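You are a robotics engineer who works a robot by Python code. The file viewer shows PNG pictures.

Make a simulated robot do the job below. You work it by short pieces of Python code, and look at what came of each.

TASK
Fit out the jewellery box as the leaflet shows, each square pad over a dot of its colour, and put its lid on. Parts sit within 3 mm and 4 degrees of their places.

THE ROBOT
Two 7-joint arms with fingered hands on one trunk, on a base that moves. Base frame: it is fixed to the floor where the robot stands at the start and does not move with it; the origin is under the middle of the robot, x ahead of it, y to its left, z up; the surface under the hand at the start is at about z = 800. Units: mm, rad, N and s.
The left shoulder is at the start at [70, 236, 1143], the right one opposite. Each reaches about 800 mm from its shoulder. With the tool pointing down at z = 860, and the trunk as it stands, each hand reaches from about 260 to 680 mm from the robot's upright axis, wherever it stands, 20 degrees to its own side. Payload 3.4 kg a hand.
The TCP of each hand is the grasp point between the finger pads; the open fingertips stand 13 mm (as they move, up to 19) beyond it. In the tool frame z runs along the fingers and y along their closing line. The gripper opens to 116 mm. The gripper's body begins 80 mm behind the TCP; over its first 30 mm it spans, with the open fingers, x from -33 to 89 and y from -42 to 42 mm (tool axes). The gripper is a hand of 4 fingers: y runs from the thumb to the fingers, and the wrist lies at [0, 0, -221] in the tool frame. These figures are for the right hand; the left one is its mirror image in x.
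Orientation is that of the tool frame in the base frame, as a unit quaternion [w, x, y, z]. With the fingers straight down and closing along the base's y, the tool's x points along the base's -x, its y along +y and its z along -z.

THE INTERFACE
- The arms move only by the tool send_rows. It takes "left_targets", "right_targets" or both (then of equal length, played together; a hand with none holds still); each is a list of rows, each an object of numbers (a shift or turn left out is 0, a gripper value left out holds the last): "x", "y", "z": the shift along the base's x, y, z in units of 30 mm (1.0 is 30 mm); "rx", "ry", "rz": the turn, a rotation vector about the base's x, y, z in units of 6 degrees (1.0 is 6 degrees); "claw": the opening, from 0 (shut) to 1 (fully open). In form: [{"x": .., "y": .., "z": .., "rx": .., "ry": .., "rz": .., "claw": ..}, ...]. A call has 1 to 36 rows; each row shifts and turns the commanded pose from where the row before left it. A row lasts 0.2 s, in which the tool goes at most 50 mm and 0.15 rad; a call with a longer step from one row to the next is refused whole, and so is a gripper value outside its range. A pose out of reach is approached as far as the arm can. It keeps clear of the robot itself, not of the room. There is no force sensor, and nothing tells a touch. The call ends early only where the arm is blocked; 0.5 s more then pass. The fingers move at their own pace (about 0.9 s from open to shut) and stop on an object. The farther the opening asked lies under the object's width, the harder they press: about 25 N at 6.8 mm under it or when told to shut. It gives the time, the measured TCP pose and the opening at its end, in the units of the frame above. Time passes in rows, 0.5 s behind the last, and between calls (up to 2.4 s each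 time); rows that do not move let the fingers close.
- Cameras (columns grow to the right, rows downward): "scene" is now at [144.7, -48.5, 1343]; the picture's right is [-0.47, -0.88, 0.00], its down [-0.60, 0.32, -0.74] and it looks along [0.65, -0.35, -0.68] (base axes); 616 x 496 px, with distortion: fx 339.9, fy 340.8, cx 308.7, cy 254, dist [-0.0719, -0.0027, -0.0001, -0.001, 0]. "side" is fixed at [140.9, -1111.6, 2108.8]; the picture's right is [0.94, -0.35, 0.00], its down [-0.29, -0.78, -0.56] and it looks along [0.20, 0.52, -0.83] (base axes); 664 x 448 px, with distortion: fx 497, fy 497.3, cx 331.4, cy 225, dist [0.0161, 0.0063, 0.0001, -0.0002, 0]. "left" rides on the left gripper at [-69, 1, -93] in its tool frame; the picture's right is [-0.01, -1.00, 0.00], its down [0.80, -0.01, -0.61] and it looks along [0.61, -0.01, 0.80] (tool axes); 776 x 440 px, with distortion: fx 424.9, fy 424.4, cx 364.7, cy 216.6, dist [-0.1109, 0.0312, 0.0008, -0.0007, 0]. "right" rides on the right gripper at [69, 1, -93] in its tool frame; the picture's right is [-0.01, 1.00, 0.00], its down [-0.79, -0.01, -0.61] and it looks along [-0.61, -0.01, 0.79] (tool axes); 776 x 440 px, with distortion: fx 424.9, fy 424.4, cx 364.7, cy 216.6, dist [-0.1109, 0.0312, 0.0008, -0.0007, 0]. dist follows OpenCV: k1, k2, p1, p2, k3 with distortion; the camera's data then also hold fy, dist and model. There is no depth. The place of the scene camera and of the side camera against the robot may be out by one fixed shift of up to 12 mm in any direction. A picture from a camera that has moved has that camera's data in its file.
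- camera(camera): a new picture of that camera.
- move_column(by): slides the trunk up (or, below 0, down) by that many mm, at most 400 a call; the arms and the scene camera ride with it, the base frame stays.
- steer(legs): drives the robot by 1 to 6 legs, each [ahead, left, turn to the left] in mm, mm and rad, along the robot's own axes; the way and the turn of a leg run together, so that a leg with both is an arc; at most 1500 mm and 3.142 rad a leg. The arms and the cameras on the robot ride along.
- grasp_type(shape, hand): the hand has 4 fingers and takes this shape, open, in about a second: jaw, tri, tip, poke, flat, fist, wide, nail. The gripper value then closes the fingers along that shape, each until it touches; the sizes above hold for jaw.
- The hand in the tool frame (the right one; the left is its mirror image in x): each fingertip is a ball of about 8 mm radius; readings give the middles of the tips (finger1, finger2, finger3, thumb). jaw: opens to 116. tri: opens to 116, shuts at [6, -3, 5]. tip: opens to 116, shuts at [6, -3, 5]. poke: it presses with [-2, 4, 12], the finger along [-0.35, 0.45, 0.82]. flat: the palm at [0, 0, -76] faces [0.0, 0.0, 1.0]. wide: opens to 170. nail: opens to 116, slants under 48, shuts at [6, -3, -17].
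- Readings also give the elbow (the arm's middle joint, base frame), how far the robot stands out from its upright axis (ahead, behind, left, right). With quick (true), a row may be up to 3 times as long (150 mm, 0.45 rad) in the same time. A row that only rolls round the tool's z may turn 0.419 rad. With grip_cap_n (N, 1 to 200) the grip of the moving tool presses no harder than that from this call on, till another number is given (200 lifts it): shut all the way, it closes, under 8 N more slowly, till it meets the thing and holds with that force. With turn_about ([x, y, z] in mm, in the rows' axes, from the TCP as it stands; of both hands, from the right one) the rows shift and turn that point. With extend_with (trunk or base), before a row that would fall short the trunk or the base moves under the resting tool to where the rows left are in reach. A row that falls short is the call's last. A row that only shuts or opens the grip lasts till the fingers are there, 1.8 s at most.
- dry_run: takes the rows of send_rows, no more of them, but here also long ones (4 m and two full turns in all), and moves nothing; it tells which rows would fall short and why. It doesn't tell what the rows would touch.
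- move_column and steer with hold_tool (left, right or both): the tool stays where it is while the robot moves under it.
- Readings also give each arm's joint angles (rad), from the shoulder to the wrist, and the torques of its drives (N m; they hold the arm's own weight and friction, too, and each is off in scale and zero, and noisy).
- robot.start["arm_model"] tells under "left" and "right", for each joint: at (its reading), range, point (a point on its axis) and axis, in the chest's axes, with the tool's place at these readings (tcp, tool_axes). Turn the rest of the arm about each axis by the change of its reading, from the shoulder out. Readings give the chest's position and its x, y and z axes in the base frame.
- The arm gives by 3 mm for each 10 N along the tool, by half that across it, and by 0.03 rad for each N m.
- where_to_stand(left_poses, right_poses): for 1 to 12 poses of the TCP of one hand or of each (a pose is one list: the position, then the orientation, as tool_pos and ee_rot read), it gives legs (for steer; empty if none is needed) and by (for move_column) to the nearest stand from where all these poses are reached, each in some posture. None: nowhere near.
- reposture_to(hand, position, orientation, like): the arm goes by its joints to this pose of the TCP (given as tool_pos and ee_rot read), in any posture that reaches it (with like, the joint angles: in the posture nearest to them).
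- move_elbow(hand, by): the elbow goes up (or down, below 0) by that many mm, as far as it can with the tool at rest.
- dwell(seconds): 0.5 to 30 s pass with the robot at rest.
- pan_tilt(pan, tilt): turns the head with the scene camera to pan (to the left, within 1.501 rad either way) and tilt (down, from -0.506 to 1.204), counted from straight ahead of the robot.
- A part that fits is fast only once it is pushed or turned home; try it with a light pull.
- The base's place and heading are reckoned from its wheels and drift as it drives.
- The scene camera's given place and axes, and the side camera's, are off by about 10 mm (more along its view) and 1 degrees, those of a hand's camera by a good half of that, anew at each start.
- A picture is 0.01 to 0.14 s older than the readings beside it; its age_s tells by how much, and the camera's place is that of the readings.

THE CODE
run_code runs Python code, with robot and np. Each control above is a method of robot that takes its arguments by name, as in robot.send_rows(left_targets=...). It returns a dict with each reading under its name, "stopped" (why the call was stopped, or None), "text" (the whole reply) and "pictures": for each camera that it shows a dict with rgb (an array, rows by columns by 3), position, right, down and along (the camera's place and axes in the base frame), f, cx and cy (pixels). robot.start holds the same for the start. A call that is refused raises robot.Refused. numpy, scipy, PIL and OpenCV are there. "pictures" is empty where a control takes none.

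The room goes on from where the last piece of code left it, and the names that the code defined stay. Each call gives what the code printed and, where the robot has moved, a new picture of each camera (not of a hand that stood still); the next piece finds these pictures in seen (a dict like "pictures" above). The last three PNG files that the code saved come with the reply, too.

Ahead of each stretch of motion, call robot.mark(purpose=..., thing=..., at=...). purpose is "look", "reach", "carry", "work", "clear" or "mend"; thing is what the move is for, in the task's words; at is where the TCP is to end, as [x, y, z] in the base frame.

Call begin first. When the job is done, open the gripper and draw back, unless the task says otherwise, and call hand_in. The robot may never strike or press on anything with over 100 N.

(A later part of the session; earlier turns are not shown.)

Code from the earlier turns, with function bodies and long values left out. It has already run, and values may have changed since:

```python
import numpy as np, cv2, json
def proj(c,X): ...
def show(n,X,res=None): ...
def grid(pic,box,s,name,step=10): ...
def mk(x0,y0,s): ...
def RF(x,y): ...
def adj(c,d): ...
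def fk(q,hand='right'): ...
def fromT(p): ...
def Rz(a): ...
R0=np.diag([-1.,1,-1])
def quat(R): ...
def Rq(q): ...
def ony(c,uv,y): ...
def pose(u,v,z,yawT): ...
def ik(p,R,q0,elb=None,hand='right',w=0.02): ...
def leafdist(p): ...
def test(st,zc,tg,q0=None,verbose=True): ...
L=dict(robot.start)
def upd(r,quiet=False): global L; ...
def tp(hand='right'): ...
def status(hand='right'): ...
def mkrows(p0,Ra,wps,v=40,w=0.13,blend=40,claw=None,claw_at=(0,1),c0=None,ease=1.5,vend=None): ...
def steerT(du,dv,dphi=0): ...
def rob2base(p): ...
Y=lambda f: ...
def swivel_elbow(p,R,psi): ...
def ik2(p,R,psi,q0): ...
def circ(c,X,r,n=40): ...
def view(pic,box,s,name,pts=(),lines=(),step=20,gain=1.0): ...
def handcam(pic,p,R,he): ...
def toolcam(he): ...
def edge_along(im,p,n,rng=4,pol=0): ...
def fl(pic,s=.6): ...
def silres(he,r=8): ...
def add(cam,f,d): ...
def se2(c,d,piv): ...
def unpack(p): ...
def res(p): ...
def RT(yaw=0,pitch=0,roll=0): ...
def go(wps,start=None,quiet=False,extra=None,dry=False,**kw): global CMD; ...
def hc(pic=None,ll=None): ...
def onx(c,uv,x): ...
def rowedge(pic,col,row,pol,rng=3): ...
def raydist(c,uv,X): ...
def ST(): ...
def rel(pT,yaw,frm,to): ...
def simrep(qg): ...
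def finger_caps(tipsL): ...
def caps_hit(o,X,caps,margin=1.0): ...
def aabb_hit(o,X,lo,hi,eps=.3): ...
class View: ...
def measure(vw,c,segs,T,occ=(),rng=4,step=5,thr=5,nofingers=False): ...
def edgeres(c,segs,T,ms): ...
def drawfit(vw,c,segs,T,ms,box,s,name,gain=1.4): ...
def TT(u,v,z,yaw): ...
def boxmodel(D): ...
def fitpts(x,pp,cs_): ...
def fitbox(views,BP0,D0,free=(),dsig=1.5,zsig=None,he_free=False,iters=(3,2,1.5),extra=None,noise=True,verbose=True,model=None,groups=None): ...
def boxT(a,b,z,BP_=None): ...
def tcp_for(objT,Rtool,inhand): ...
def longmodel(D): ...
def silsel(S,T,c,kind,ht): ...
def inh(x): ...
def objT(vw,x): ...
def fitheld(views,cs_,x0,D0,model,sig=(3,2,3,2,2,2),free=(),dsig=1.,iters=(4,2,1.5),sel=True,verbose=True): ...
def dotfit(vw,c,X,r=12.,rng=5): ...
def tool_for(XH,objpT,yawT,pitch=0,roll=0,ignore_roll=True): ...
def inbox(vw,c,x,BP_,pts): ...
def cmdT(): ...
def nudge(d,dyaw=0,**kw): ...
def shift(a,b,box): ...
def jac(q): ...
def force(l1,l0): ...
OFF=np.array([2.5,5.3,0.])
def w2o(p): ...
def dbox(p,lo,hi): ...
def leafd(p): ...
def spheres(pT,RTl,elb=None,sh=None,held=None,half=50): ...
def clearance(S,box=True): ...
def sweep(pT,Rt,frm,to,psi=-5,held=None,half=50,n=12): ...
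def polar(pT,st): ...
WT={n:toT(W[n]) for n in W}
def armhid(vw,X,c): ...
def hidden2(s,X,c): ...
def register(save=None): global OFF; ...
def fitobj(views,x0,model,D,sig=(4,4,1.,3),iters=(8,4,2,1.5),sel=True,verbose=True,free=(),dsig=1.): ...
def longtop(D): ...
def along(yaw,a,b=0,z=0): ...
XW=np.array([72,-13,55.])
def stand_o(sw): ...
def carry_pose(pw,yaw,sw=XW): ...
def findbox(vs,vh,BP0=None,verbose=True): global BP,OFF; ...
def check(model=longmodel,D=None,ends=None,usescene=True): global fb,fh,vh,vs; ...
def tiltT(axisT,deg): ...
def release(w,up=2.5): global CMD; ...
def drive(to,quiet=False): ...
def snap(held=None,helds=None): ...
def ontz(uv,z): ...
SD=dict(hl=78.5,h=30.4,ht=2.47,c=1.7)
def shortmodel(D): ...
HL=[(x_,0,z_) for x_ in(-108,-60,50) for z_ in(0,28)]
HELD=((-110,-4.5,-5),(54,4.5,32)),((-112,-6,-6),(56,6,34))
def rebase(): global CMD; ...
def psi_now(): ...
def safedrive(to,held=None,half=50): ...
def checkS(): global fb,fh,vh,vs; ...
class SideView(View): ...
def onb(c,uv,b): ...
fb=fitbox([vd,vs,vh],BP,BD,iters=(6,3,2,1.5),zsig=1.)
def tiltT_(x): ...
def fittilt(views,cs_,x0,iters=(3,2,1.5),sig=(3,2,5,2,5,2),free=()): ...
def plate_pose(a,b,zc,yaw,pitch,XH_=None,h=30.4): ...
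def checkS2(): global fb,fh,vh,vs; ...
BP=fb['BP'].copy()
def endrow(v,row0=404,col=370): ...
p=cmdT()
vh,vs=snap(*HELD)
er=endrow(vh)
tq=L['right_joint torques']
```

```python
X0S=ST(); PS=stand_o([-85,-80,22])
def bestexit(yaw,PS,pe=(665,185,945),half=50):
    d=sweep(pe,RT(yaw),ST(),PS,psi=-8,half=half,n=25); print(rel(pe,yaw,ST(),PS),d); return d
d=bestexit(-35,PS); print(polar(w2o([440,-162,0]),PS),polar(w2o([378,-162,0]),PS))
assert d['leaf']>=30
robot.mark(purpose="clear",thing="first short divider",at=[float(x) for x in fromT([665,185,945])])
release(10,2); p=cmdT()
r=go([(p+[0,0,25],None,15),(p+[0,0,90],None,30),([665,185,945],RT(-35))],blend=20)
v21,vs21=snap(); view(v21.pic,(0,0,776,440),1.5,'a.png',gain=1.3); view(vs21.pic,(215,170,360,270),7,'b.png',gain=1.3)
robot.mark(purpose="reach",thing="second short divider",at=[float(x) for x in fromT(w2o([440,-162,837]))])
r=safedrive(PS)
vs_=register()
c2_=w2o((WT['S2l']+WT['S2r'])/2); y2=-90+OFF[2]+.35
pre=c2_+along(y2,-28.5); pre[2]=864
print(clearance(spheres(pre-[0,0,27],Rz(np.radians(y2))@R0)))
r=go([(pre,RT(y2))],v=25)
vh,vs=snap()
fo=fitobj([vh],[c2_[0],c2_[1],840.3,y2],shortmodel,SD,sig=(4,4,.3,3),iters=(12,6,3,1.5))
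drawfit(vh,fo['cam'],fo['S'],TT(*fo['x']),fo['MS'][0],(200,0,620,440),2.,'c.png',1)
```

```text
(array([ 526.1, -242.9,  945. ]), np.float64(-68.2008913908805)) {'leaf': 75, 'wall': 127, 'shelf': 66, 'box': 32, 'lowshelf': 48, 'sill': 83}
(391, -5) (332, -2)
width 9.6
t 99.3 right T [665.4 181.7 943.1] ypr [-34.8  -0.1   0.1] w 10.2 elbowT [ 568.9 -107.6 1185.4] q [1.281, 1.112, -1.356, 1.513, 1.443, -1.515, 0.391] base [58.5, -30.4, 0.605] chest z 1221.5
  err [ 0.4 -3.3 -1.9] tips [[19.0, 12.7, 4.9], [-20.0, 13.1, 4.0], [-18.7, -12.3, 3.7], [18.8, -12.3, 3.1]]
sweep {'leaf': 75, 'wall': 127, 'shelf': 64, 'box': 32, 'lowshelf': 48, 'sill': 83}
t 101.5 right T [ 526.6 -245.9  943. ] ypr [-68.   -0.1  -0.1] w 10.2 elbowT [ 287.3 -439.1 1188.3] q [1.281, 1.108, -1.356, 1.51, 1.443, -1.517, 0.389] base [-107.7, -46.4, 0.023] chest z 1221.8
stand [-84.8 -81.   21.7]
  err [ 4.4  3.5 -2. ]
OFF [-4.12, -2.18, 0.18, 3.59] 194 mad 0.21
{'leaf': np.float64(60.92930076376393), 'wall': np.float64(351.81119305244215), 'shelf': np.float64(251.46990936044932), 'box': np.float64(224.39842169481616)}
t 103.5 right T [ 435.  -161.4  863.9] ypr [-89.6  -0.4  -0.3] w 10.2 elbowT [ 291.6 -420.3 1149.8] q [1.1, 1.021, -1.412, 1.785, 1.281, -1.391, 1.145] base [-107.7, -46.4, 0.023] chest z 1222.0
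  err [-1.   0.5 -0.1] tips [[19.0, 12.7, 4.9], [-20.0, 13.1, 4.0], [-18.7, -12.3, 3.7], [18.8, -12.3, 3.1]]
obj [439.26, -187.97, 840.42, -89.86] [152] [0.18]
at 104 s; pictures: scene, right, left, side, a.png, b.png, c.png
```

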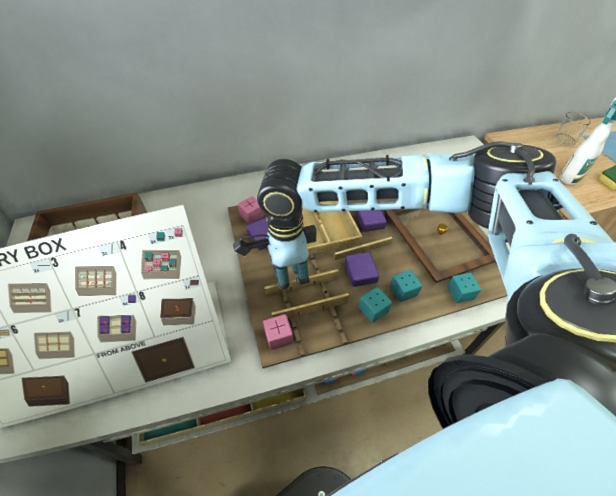

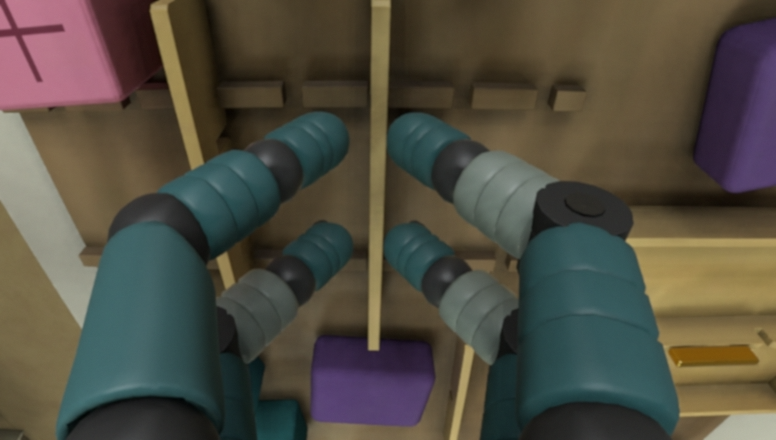

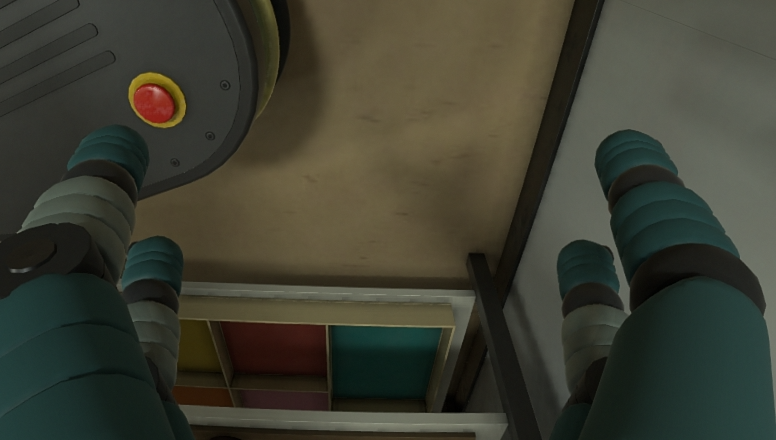

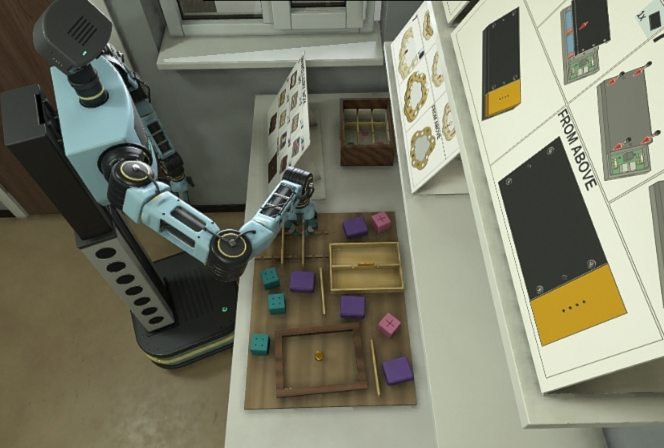

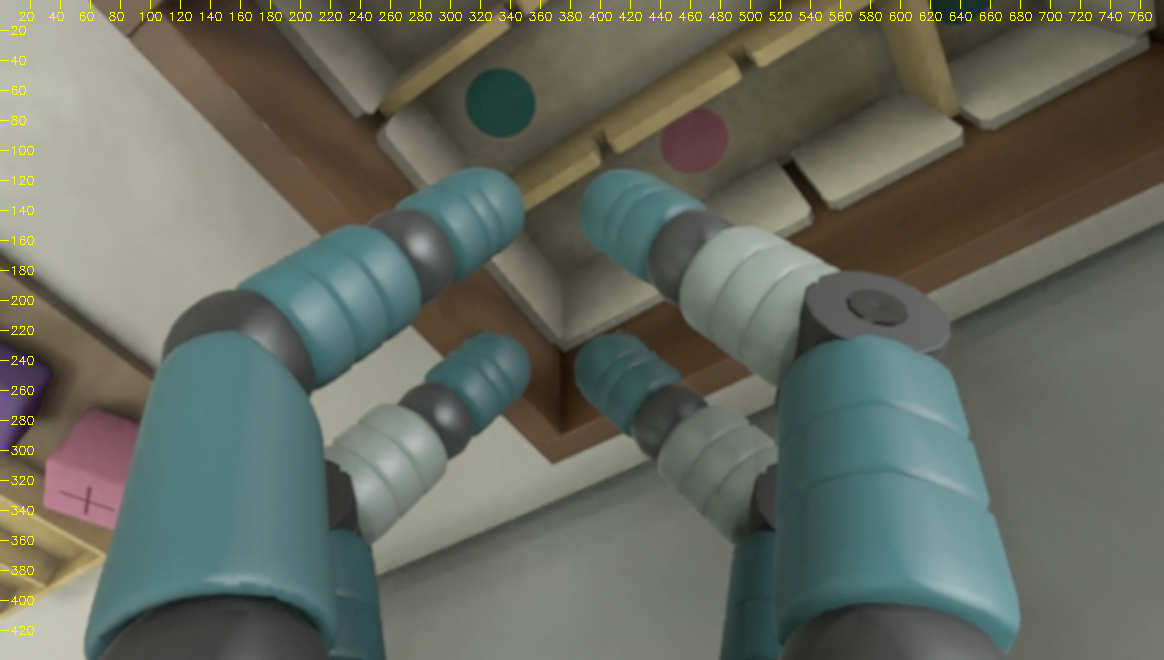

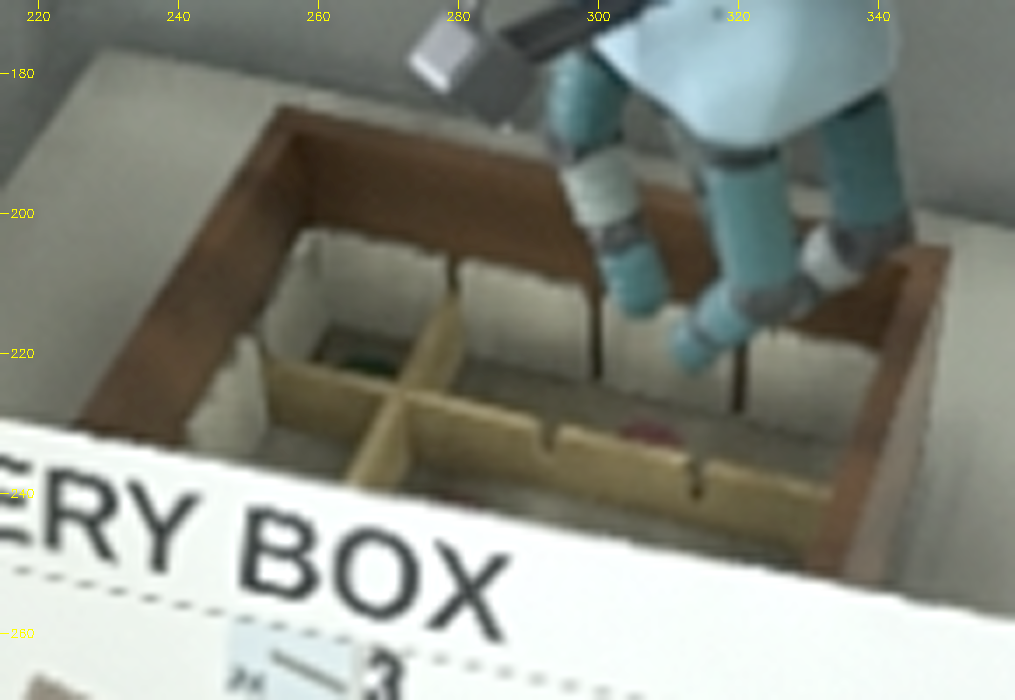

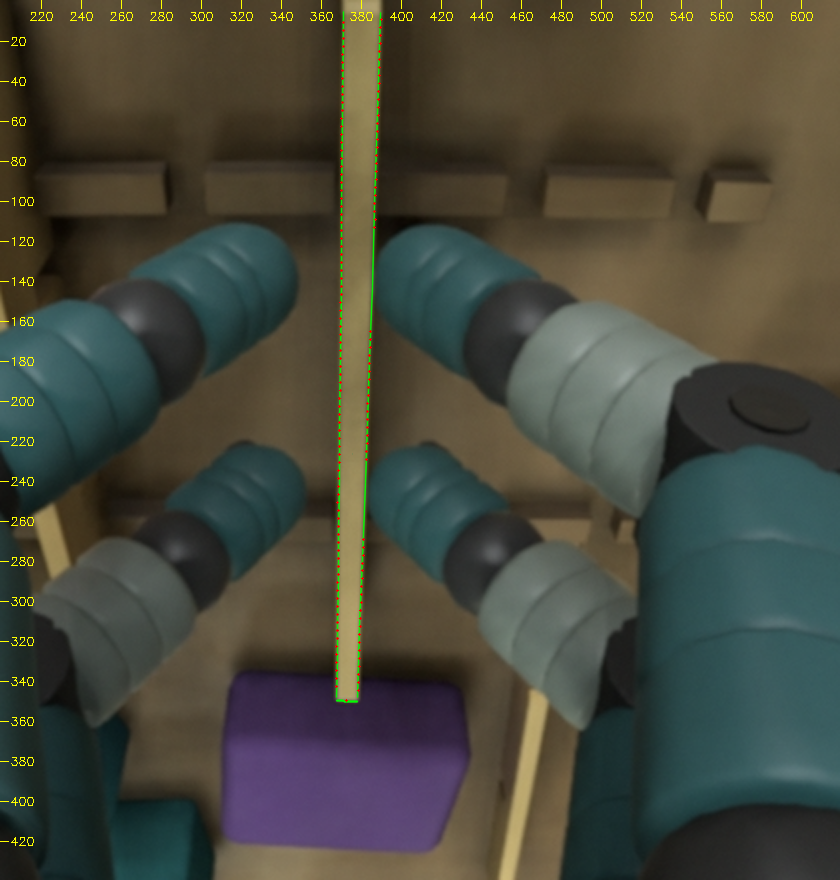

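```python
import inspect
print(status())
print(fo['x'])
names=['upd','status','tp','cmdT','ST','RT','go','nudge','release','along','tiltT','stand_o','drive','safedrive','sweep','bestexit','rel','carry_pose','polar','clearance','spheres','register','w2o','snap','findbox','fitbox','fitheld','fitobj','inbox','boxT','tool_for','plate_pose','checkS','checkS2','endrow','longmodel','shortmodel','measure','edgeres','drawfit','view','onz','tri','proj','ray','toolcam','dotfit']
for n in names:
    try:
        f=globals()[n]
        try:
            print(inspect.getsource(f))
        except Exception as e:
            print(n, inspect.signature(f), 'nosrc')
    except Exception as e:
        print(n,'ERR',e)
```

```text
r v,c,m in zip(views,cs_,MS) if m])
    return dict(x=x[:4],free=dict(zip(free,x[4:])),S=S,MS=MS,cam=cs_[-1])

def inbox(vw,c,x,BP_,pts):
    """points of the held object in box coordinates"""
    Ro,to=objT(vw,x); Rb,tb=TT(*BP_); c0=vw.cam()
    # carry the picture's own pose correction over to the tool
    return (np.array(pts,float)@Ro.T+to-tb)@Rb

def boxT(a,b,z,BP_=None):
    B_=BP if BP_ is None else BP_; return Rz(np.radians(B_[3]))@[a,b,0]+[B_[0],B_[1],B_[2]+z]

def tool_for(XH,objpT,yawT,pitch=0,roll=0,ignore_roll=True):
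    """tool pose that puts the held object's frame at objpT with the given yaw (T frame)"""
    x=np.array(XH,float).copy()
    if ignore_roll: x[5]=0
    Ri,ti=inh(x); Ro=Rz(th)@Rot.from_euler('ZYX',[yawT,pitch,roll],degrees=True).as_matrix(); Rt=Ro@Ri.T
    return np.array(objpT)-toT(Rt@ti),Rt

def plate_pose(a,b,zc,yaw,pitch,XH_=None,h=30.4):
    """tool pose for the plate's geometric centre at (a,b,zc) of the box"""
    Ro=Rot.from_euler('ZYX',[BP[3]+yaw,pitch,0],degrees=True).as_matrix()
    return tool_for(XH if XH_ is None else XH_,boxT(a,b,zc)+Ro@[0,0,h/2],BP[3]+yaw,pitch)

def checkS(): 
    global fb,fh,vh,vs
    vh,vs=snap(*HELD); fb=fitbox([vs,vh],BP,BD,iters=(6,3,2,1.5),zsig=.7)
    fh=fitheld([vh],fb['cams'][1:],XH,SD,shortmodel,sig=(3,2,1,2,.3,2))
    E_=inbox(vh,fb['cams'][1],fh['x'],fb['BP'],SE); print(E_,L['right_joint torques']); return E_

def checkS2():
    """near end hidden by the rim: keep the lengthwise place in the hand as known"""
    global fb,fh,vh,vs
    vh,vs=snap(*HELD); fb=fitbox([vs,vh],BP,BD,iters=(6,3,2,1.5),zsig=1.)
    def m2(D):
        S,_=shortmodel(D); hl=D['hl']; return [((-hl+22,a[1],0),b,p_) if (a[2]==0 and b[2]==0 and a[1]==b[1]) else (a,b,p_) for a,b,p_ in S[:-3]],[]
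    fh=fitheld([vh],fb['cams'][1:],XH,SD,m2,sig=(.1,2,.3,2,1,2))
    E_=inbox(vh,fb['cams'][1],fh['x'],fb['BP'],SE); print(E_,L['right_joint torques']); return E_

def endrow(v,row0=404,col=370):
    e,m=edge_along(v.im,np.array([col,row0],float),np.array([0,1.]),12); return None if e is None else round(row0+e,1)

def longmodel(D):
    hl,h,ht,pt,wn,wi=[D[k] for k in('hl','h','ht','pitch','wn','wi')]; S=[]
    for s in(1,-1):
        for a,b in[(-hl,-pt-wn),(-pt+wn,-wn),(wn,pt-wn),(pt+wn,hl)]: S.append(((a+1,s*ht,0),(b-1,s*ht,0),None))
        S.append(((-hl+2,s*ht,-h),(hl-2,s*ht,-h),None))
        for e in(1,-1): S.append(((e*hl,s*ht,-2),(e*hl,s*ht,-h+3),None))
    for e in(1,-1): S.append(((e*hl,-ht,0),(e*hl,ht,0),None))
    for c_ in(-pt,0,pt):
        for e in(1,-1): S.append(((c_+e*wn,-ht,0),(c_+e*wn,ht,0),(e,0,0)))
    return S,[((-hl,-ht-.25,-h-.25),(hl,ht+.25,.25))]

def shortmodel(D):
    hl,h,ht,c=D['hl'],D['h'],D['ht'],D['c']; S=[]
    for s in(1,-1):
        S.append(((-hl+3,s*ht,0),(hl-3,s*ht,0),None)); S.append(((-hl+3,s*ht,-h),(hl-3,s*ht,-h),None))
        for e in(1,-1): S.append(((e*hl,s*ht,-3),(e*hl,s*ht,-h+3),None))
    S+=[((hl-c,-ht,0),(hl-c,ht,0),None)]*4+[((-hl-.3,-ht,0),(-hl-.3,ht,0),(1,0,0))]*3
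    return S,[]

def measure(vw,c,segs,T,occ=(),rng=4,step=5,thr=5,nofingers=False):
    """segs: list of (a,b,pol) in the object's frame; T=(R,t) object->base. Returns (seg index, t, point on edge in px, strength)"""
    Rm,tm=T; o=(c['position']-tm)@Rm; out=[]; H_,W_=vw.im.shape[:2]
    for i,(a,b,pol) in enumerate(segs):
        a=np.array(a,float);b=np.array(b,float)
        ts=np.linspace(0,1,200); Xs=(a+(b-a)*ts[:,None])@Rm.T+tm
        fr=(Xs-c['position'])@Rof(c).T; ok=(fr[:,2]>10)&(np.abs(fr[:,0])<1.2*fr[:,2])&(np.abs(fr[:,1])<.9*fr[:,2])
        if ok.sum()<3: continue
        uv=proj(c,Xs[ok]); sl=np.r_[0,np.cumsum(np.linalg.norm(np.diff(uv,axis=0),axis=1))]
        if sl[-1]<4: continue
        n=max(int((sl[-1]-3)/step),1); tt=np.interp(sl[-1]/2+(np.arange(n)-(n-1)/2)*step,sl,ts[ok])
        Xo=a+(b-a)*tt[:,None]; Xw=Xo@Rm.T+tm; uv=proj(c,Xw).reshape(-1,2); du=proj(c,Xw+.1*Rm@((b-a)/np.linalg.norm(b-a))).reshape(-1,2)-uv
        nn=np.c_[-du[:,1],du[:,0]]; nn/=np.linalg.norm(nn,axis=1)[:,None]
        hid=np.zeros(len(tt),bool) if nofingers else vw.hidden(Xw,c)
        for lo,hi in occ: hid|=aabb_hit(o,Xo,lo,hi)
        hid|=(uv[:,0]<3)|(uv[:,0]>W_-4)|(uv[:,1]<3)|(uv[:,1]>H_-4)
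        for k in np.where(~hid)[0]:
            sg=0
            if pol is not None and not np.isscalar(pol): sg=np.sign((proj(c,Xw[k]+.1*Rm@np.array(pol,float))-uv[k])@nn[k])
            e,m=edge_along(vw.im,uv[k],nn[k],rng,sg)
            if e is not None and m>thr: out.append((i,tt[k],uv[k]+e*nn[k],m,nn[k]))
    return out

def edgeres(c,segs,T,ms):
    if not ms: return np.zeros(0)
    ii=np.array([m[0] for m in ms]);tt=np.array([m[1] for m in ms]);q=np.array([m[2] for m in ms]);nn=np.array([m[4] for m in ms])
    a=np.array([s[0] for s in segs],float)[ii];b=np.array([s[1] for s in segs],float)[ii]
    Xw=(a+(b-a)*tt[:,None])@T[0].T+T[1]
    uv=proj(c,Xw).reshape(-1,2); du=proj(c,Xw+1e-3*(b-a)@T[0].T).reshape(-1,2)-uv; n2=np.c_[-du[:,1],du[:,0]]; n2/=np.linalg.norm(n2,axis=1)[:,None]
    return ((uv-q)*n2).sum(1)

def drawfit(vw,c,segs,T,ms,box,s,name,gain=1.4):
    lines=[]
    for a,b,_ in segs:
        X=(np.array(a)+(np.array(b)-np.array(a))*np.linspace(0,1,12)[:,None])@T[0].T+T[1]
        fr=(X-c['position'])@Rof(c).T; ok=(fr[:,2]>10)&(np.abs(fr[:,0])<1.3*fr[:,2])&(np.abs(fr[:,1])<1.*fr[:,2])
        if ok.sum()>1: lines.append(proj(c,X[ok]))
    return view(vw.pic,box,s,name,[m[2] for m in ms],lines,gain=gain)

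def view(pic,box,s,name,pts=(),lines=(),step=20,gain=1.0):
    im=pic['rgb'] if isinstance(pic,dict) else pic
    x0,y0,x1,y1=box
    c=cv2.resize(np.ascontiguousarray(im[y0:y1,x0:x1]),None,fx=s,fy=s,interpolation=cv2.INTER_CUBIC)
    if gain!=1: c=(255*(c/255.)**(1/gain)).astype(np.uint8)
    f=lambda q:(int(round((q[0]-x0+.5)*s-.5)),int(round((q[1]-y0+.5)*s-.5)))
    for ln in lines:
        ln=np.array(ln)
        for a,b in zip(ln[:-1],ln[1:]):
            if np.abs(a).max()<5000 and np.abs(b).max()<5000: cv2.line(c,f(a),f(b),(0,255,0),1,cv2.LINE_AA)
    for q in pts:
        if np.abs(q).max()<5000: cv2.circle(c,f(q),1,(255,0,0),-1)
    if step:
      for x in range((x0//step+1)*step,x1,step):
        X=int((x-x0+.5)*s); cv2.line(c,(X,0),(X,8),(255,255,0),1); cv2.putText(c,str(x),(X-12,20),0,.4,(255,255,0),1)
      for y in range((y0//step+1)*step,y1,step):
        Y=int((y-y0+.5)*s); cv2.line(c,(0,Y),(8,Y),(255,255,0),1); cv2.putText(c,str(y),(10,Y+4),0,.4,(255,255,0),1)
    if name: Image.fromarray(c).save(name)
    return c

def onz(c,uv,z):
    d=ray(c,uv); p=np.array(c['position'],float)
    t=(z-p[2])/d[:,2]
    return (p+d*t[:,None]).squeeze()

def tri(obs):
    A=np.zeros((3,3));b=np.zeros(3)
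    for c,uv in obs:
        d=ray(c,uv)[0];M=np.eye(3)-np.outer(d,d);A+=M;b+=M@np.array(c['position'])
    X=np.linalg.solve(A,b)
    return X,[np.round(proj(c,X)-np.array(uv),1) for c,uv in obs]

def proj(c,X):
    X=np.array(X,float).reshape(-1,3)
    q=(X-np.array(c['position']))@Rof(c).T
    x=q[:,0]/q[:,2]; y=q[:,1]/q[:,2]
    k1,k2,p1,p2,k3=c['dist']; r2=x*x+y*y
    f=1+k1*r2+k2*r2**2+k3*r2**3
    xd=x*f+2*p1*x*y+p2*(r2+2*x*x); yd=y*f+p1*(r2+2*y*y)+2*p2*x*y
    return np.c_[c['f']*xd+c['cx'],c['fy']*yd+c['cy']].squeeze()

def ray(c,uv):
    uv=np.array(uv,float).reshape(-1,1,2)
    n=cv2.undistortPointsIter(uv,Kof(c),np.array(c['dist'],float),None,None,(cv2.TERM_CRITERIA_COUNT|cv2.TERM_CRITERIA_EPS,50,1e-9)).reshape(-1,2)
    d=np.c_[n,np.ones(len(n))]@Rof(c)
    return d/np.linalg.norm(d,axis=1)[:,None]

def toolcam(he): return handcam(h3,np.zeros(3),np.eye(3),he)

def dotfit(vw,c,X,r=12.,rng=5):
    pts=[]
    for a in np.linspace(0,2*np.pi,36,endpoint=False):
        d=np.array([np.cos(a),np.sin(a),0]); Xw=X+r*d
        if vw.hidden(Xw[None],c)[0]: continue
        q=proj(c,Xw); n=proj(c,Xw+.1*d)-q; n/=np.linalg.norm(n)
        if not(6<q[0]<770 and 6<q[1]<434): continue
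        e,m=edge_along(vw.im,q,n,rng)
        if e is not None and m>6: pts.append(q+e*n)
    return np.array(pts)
at 104 s; pictures: none, as the robot has not moved
```

```python
print(status()); print(fo['x'])
```

```text
t 103.5 right T [ 435.  -161.4  863.9] ypr [-89.6  -0.4  -0.3] w 10.2 elbowT [ 291.6 -420.3 1149.8] q [1.1, 1.021, -1.412, 1.785, 1.281, -1.391, 1.145] base [-107.7, -46.4, 0.023] chest z 1222.0
None
[ 439.3 -188.   840.4  -89.9]
at 104 s; pictures: none, as the robot has not moved
```

```python
x=fo['x']; g=np.array([x[0],x[1],836.5])+along(x[3],-28.5,-.3)
robot.mark(purpose='reach',thing='short divider',at=[float(q) for q in fromT(g)])
go([(g+[0,0,17],RT(x[3])),(g,RT(x[3]))],v=9,blend=3,extra=[{'x':0.},{'claw':0.}])
XH=np.array([-28.5,1,-3.5,0,0,0.])
HELD=((-110,-4.5,-5),(54,4.5,32)),((-112,-6,-6),(56,6,34))
vh,vs=snap(*HELD)
fh=fitheld([vh],[vh.cam()],XH,SD,shortmodel,sig=(3,2,1,2,.1,2))
drawfit(vh,vh.cam(),fh['S'][0],objT(vh,fh['x']),fh['MS'][0],(200,0,560,440),2,'a.png')
print(L['right_joint torques'])
```

```text
t 105.8 right T [ 438.4 -159.3  834.1] ypr [-90.1   0.    0. ] w 2.7 elbowT [ 295.4 -416.2 1141.4] q [1.082, 0.986, -1.463, 1.728, 1.251, -1.318, 1.148] base [-107.7, -46.4, 0.023] chest z 1221.8
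  err [-0.5  0.2 -2.4] tips [[18.3, 6.6, 3.7], [-18.7, 8.6, 4.4], [-19.0, -6.6, 3.8], [18.6, -7.7, 3.3]]
held [-28.32, 0.59, -5.26, 0.61, 0.01, -0.07] {} [163] [0.15]
[6.87, 1.9, 5.3, 1.2, -0.01, 0.02, 0.0]
at 106 s; pictures: scene, right, side, a.png
```

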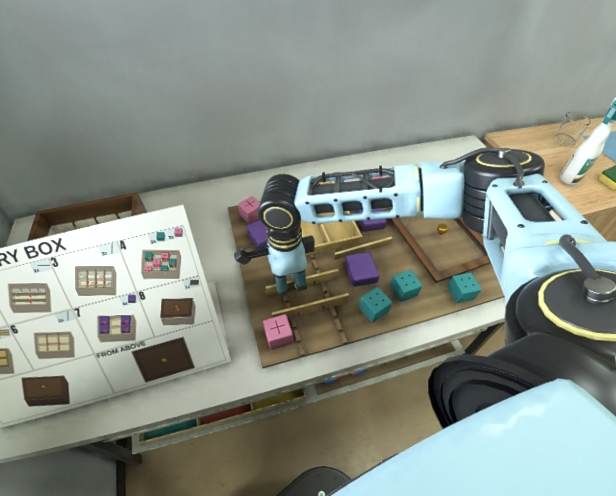

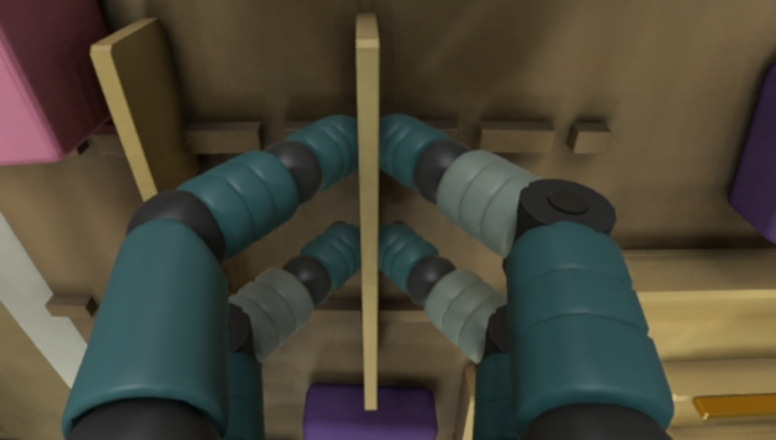

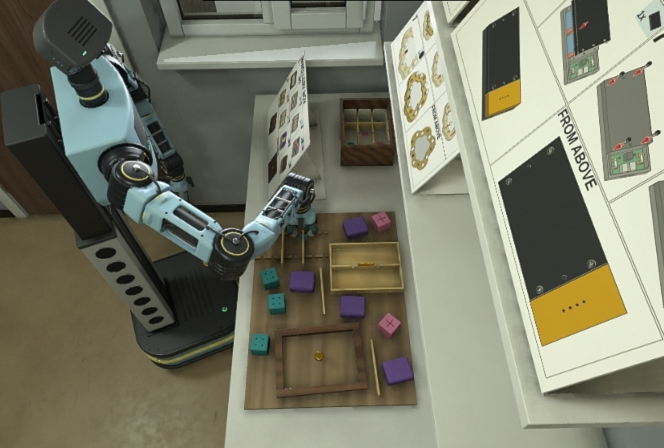

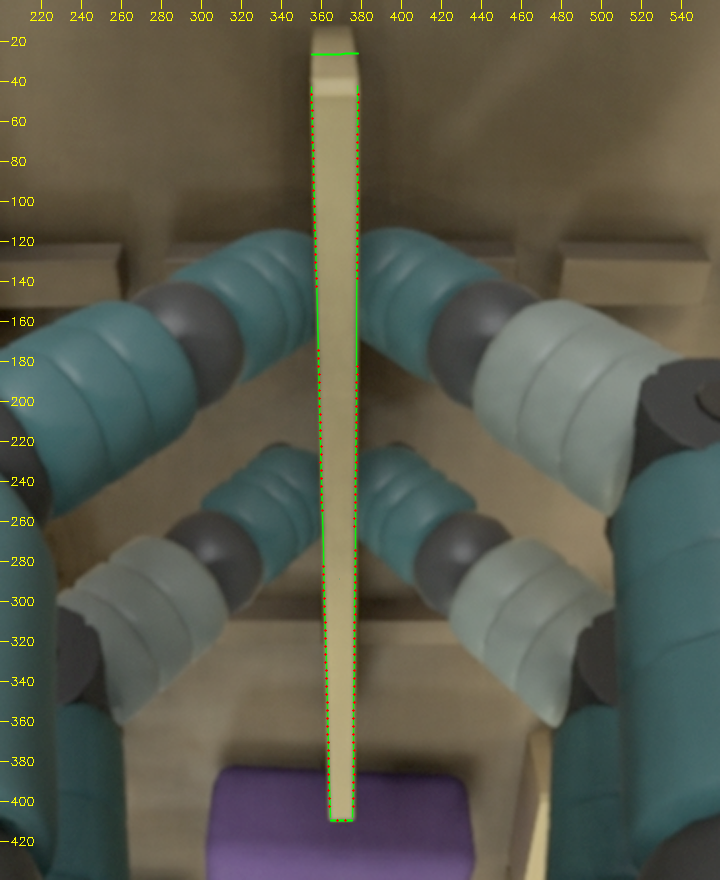

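```python
XH=np.array([-32.5,.7,-3.2,0.5,0,0.])
fh=fitheld([vh],[vh.cam()],XH,SD,shortmodel,sig=(3,2,2,2,.1,2),iters=(3,2,1.5))
drawfit(vh,vh.cam(),fh['S'][0],objT(vh,fh['x']),fh['MS'][0],(200,0,560,440),2,'a.png')
print(endrow(vh))
for pw,yw in [((625,242,950),13),((620,235,950),13),((630,242,945),13),((625,225,950),13)]:
    pc,yc=carry_pose(pw,yw)
    print(pw,pc,yc,polar(pc,ST()),sweep(pc,RT(yc),ST(),stand_o(XW),psi=psi_now(),held=HL,n=25))
```

```text
held [-27.96, 0.59, -5.49, 0.61, 0.02, -0.07] {} [167] [0.14]
409.6
(625, 242, 950) [ 517.5 -171.3  950. ] -20.282197071199104 (464, -9) {'leaf': 24, 'wall': 115, 'shelf': 57, 'box': 20, 'lowshelf': 38, 'sill': 82}
(620, 235, 950) [ 509.4 -174.4  950. ] -20.282197071199104 (456, -9) {'leaf': 20, 'wall': 121, 'shelf': 56, 'box': 20, 'lowshelf': 38, 'sill': 82}
(630, 242, 945) [ 521.6 -174.1  945. ] -20.282197071199104 (468, -9) {'leaf': 30, 'wall': 110, 'shelf': 59, 'box': 15, 'lowshelf': 38, 'sill': 82}
(625, 225, 950) [ 508.1 -185.5  950. ] -20.282197071199104 (452, -10) {'leaf': 24, 'wall': 116, 'shelf': 56, 'box': 20, 'lowshelf': 38, 'sill': 82}
at 106 s; pictures: a.png
```

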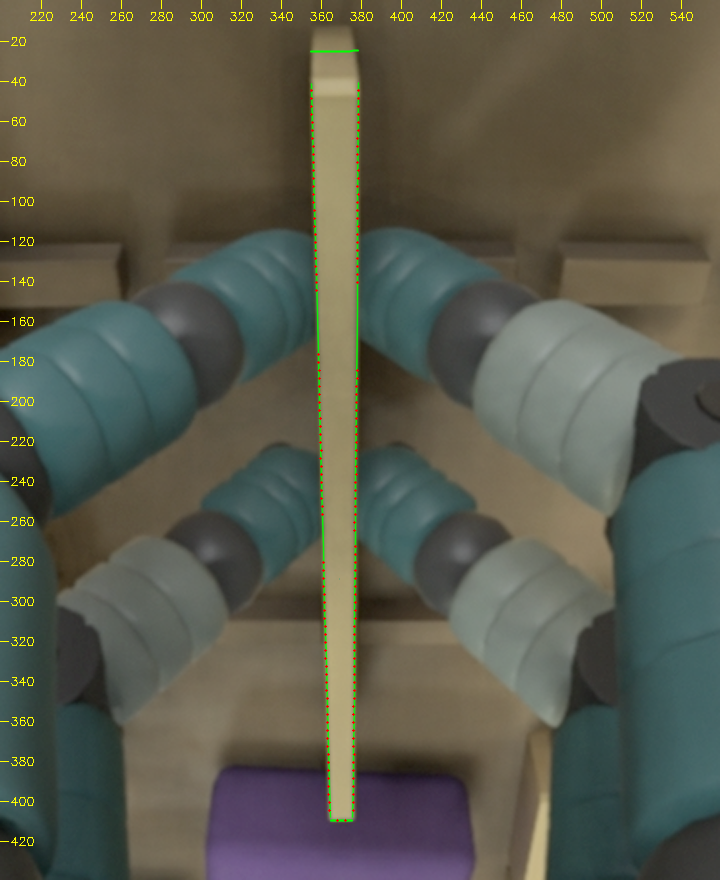

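```python
c=vh.cam()
def rows_(x):
    Ro,to=objT(vh,x); return [proj(c,Ro@np.array(p)+to)[1].round(1) for p in [(-79.2,0,0),(-78.9,0,-1.7),(-77.2,0,0),(-78.9,0,-30.4),(77.2,0,0)]]
for x in [[-29.2,1.1,-3.2,0,0,0],[-28,.6,-5.5,0,0,0],[-31,.6,-3.2,0,0,0],[-31,.6,-4.2,0,0,0],[-32,.6,-3.2,0,0,0],[-31.5,.6,-3.7,0,0,0]]: print(x,rows_(np.array(x,float)))
print(np.round(vh.im[8:56,367].mean(1)) )
view(vh.pic,(340,0,400,60),10,'a.png',step=10);
```

```text
[-29.2, 1.1, -3.2, 0, 0, 0] [np.float64(28.5), np.float64(28.1), np.float64(38.0), np.float64(3.9), np.float64(406.3)]
[-28, 0.6, -5.5, 0, 0, 0] [np.float64(25.2), np.float64(24.9), np.float64(34.9), np.float64(0.8), np.float64(409.8)]
[-31, 0.6, -3.2, 0, 0, 0] [np.float64(37.0), np.float64(36.5), np.float64(46.3), np.float64(10.7), np.float64(408.3)]
[-31, 0.6, -4.2, 0, 0, 0] [np.float64(38.2), np.float64(37.6), np.float64(47.5), np.float64(11.4), np.float64(410.4)]
[-32, 0.6, -3.2, 0, 0, 0] [np.float64(41.7), np.float64(41.0), np.float64(50.8), np.float64(14.4), np.float64(409.4)]
[-31.5, 0.6, -3.7, 0, 0, 0] [np.float64(39.9), np.float64(39.3), np.float64(49.2), np.float64(12.9), np.float64(409.9)]
[ 42.  41.  40.  41.  45.  52.  58.  62.  65.  70.  75.  79.  82.  85.  87.  89.  92.  93.  94.  95.  97.  98. 100. 101. 103. 104. 105. 106. 105.
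 107. 113. 124. 132. 138. 140. 141. 140. 138. 133. 124. 114. 107. 106. 108. 109. 110. 111. 112.]
at 106 s; pictures: a.png
```

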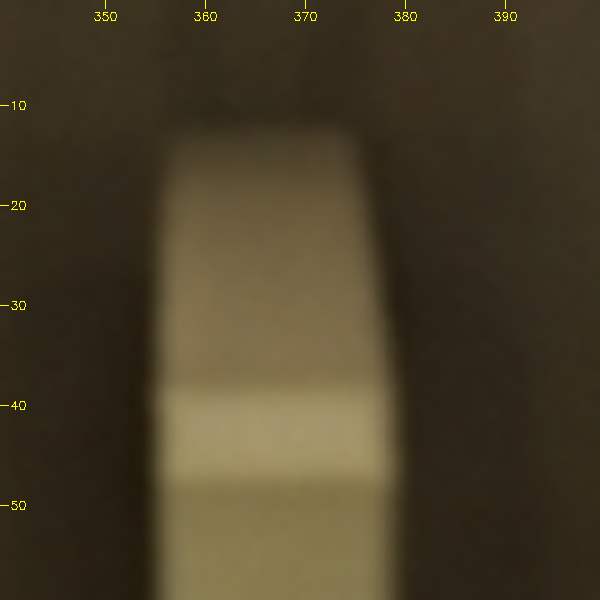

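```python
XH=np.array([-31.25,.6,-3.75,0.6,0,0.])
fh=fitheld([vh],[vh.cam()],XH,SD,shortmodel,sig=(3,2,2,2,.1,2),iters=(2,1.5))
print([(m[0],m[2].round(1),round(m[3])) for m in fh['MS'][0] if m[0]>=len(fh['S'][0])-7])
print(fh['S'][0])
```

```text
held [-31.19, 0.62, -3.92, 0.61, 0.06, -0.1] {} [160] [0.26]
[(8, array([368.3, 409.7]), 57), (8, array([372.3, 409.5]), 57), (9, array([368.3, 409.7]), 57), (9, array([372.3, 409.5]), 57), (10, array([368.3, 409.7]), 57), (10, array([372.3, 409.5]), 57), (11, array([368.3, 409.7]), 57), (11, array([372.3, 409.5]), 57), (12, array([360.9,  39. ]), 17), (12, array([364.9,  38.9]), 17), (12, array([368.9,  38.9]), 18), (12, array([372.9,  38.7]), 17), (13, array([360.9,  39. ]), 17), (13, array([364.9,  38.9]), 17), (13, array([368.9,  38.9]), 18), (13, array([372.9,  38.7]), 17), (14, array([360.9,  39. ]), 17), (14, array([364.9,  38.9]), 17), (14, array([368.9,  38.9]), 18), (14, array([372.9,  38.7]), 17)]
[(array([-75.9,   2.5,   0. ]), array([75.9,  2.5,  0. ]), None), ((0, 0, 0), (0.001, 0, 0), None), ((0, 0, 0), (0.001, 0, 0), None), ((0, 0, 0), (0.001, 0, 0), None), (array([-75.9,  -2.5,   0. ]), array([75.9, -2.5,  0. ]), None), ((0, 0, 0), (0.001, 0, 0), None), ((0, 0, 0), (0.001, 0, 0), None), ((0, 0, 0), (0.001, 0, 0), None), (array([77.2, -2.5,  0. ]), array([77.2,  2.5,  0. ]), None), (array([77.2, -2.5,  0. ]), array([77.2,  2.5,  0. ]), None), (array([77.2, -2.5,  0. ]), array([77.2,  2.5,  0. ]), None), (array([77.2, -2.5,  0. ]), array([77.2,  2.5,  0. ]), None), (array([-79.2,  -2.5,   0. ]), array([-79.2,   2.5,   0. ]), (1, 0, 0)), (array([-79.2,  -2.5,   0. ]), array([-79.2,   2.5,   0. ]), (1, 0, 0)), (array([-79.2,  -2.5,   0. ]), array([-79.2,   2.5,   0. ]), (1, 0, 0))]
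at 106 s; pictures: none, as the robot has not moved
```

```python
XH=fh['x'].copy()
HL=[(-111,0,0),(-111,0,28),(-60,0,0),(-60,0,28),(48,0,0),(48,0,28)]
pc,yc=carry_pose((629,238,950),13)
print(sweep(pc,RT(yc),ST(),stand_o(XW),psi=psi_now(),held=HL,n=25))
pt,_=plate_pose(0,0,-70,0,0)
robot.mark(purpose='carry',thing='short divider',at=[float(q) for q in fromT(pt)])
p=cmdT()
go([(p+[0,0,25],None,14),(p+[0,0,60],None,25),(pc,RT(yc),40)],blend=25)
safedrive(stand_o(XW),held=HL)
vh,vs=snap(*HELD); fb=findbox(vs,View(vh.pic,L,held=HELD[0]))
print(BP,OFF,cmdT(),L['right_elbow'])
```

```text
{'leaf': 28, 'wall': 109, 'shelf': 56, 'box': 20, 'lowshelf': 38, 'sill': 82}
t 109.1 right T [ 519.  -176.3  947.4] ypr [-20.5   0.    0.1] w 3.1 elbowT [ 308.2 -401.9 1181. ] q [1.307, 0.953, -1.363, 1.503, 1.419, -1.548, -0.297] base [-107.7, -46.4, 0.023] chest z 1222.9
  err [ 0.4  0.5 -2.6] tips [[18.3, 6.6, 3.7], [-18.7, 8.6, 4.4], [-19.0, -6.6, 3.8], [19.2, -7.2, 3.2]]
sweep {'leaf': 28, 'wall': 109, 'shelf': 64, 'box': 20, 'lowshelf': 38, 'sill': 82}
t 111.5 right T [622.7 242.3 947.4] ypr [13.3 -0.1  0. ] w 3.0 elbowT [ 571.   -60.8 1181.8] q [1.306, 0.951, -1.365, 1.501, 1.417, -1.546, -0.293] base [55.2, -36.2, 0.62] chest z 1223.0
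stand [ 64.4 -14.7  55.9]
  err [ 5.4 -2.9 -2.6]
box [[655.2, 245.71, 897.59, -0.8]] {} n [97, 312] mad [0.15, 0.15]
[655.2 245.7 897.6  -0.8] [ 2.3  4.7 -0.1] [622.7 242.3 950. ] [514.0, -256.0, 1181.8]
at 111 s; pictures: scene, right, left, side
```

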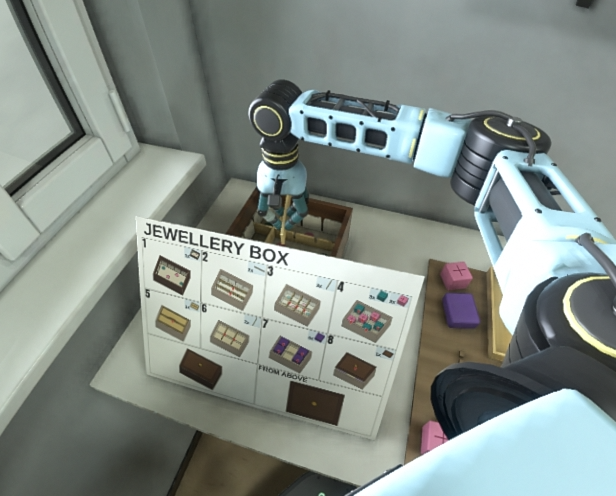

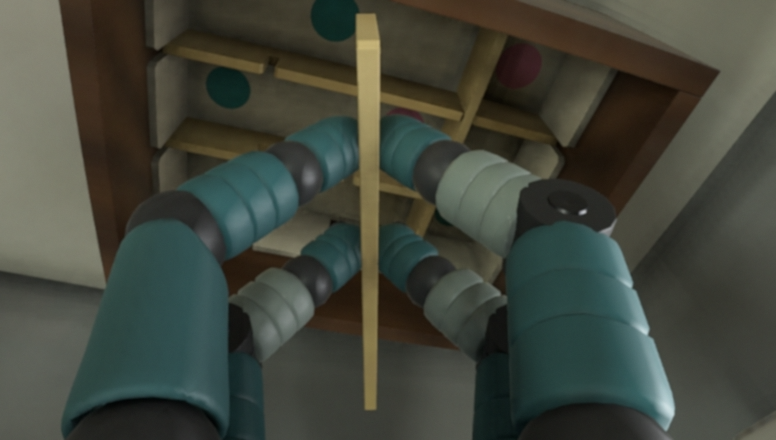

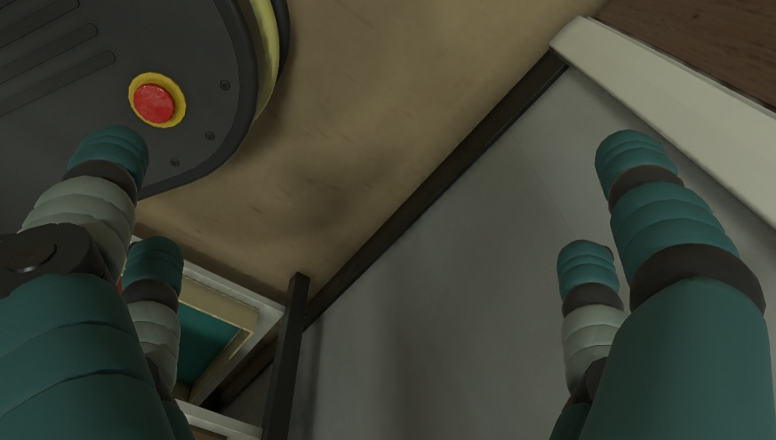

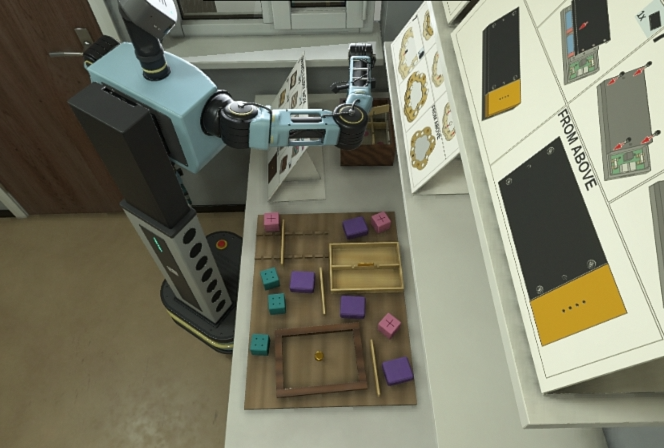

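```python
E=checkS(); BP=fb['BP'].copy(); XH=fh['x'].copy()
p,R=plate_pose(0.5,0,18,13,0)
print(p,cmdT())
go([(p,R)],v=12)
E=checkS()
```

```text
box [[655.14, 245.64, 899.44, -0.81]] {} n [93, 316] mad [0.14, 0.16]
held [-31.02, 0.68, -3.81, 0.48, 0.52, -0.1] {} [161] [0.21]
[[ 73.9  24.2  53.9]
 [ 73.7  24.1  23.5]
 [-78.9 -15.3  55. ]
 [-79.1 -15.4  24.6]] [8.28, 1.9, 5.59, 0.64, -0.01, -0.04, 0.05]
[625.4 238.7 928.5] [622.7 242.3 950. ]
t 112.7 right T [625.1 238.7 926.8] ypr [11.7 -0.9  0.1] w 3.0 elbowT [ 572.8  -67.9 1175.6] q [1.267, 0.958, -1.375, 1.504, 1.386, -1.497, -0.267] base [55.3, -36.2, 0.62] chest z 1223.4
  err [-0.3 -0.  -1.7] tips [[18.3, 6.6, 3.7], [-19.2, 7.1, 3.9], [-19.0, -6.6, 3.8], [19.2, -7.2, 3.2]]
box [[656.03, 246.22, 899.48, -0.83]] {} n [87, 373] mad [0.11, 0.18]
held [-30.91, 0.66, -4.86, 0.47, 0.73, -0.18] {} [166] [0.17]
[[ 76.4  17.1  34.6]
 [ 76.4  17.    4.2]
 [-77.4 -18.4  34.2]
 [-77.3 -18.4   3.8]] [7.87, 1.86, 5.52, 0.78, -0.05, -0.01, 0.05]
at 113 s; pictures: scene, right, side
```

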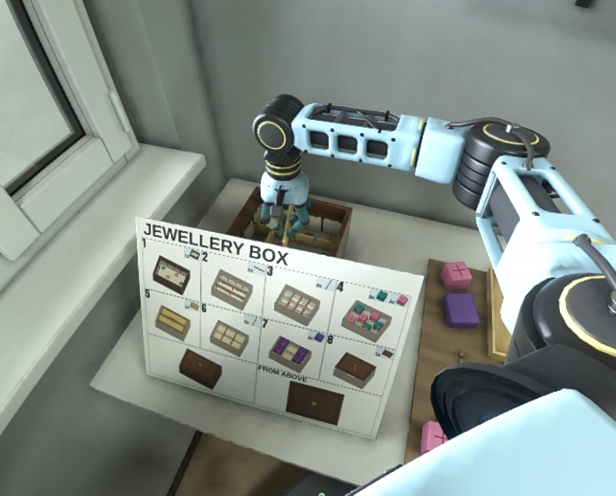

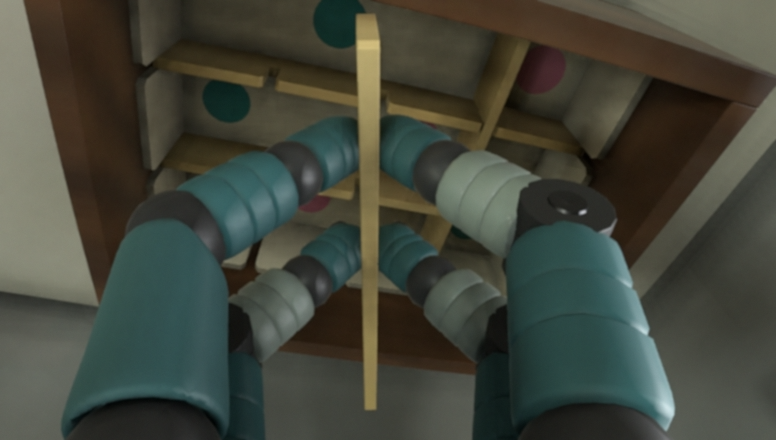

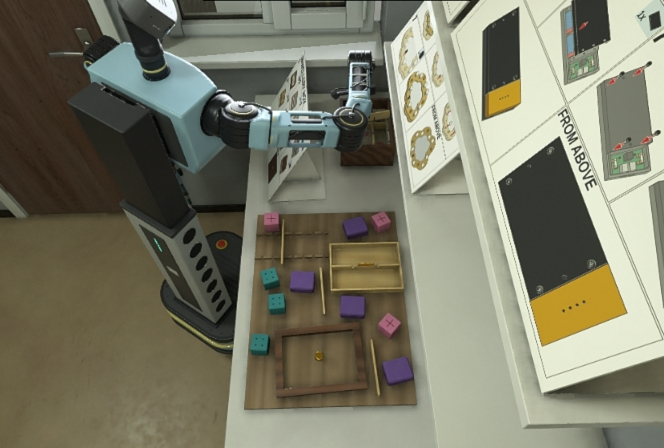

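```python
XH=np.array([-31.15,.66,-4.0,.5,.2,0]); BP=fb['BP'].copy()
p,R=plate_pose(-0.4,0,-33+15.2,13,0)
print(p,cmdT())
go([(p,R)],v=10)
E=checkS2(); print(endrow(vh,409))
```

```text
[625.3 239.3 892.8] [625.4 238.7 928.5]
t 114.2 right T [623.9 239.5 891.2] ypr [11.7 -0.1 -0.1] w 3.0 elbowT [ 572.3  -58.3 1161.2] q [1.206, 0.929, -1.389, 1.45, 1.363, -1.431, -0.286] base [55.2, -36.2, 0.62] chest z 1223.4
  err [-1.4  0.2 -1.6] tips [[18.3, 6.6, 3.7], [-19.2, 7.1, 3.9], [-19.0, -6.6, 3.8], [19.2, -7.2, 3.2]]
box [[656.25, 246.12, 899.68, -0.82]] {} n [90, 438] mad [0.13, 0.32]
held [-31.15, 0.55, -4.08, 0.54, 0.03, -0.04] {} [107] [0.22]
[[ 76.3  17.8  -2.5]
 [ 76.4  17.7 -32.9]
 [-77.5 -17.8  -3. ]
 [-77.4 -17.9 -33.4]] [7.89, 1.49, 5.26, 0.56, -0.07, 0.04, 0.04]
409.5
at 114 s; pictures: scene, right, side
```

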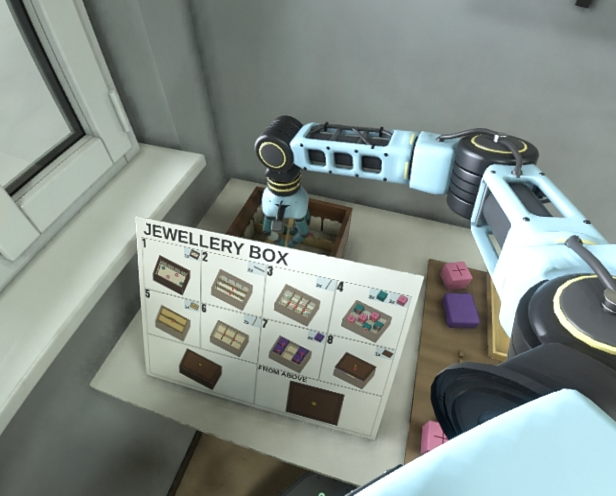

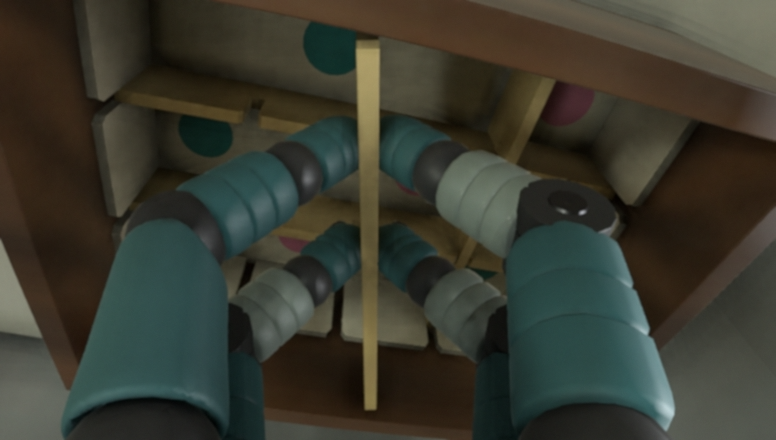

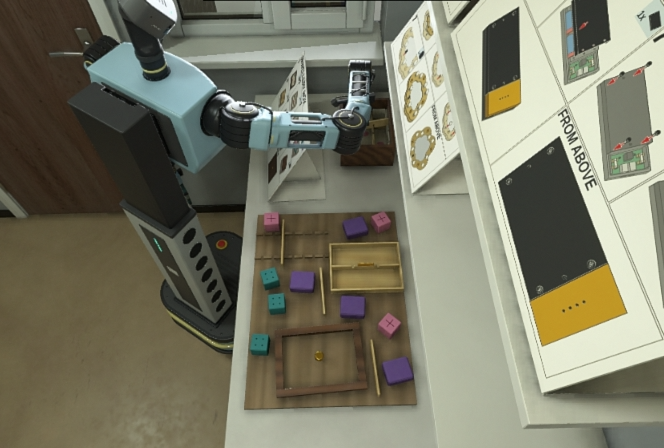

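```python
BP=fb['BP'].copy()
p,R=plate_pose(0,0.1,-34+15.2,0,0)
go([(p,R)],v=10,w=.06)
E=checkS2(); print(endrow(vh,409))
```

```text
t 115.8 right T [623.7 243.7 890.2] ypr [-1.3  0.   0.2] w 3.2 elbowT [ 566.9  -53.4 1156.3] q [1.194, 0.904, -1.37, 1.422, 1.354, -1.435, -0.066] base [55.2, -36.2, 0.62] chest z 1223.4
  err [-1.4 -2.6 -1.8] tips [[18.3, 6.6, 3.7], [-19.2, 7.1, 3.9], [-19.0, -6.6, 3.8], [18.1, -8.7, 3.0]]
box [[656.38, 246.88, 900.17, -0.92]] {} n [85, 400] mad [0.11, 0.27]
held [-31.15, 0.51, -4.09, 1.0, -0.05, -0.13] {} [108] [0.24]
[[ 78.8   0.   -4. ]
 [ 78.8   0.1 -34.4]
 [-79.   -1.7  -4.2]
 [-79.   -1.6 -34.6]] [8.03, 1.59, 5.52, 0.39, -0.01, -0.03, 0.04]
409.8
at 116 s; pictures: scene, right, side
```

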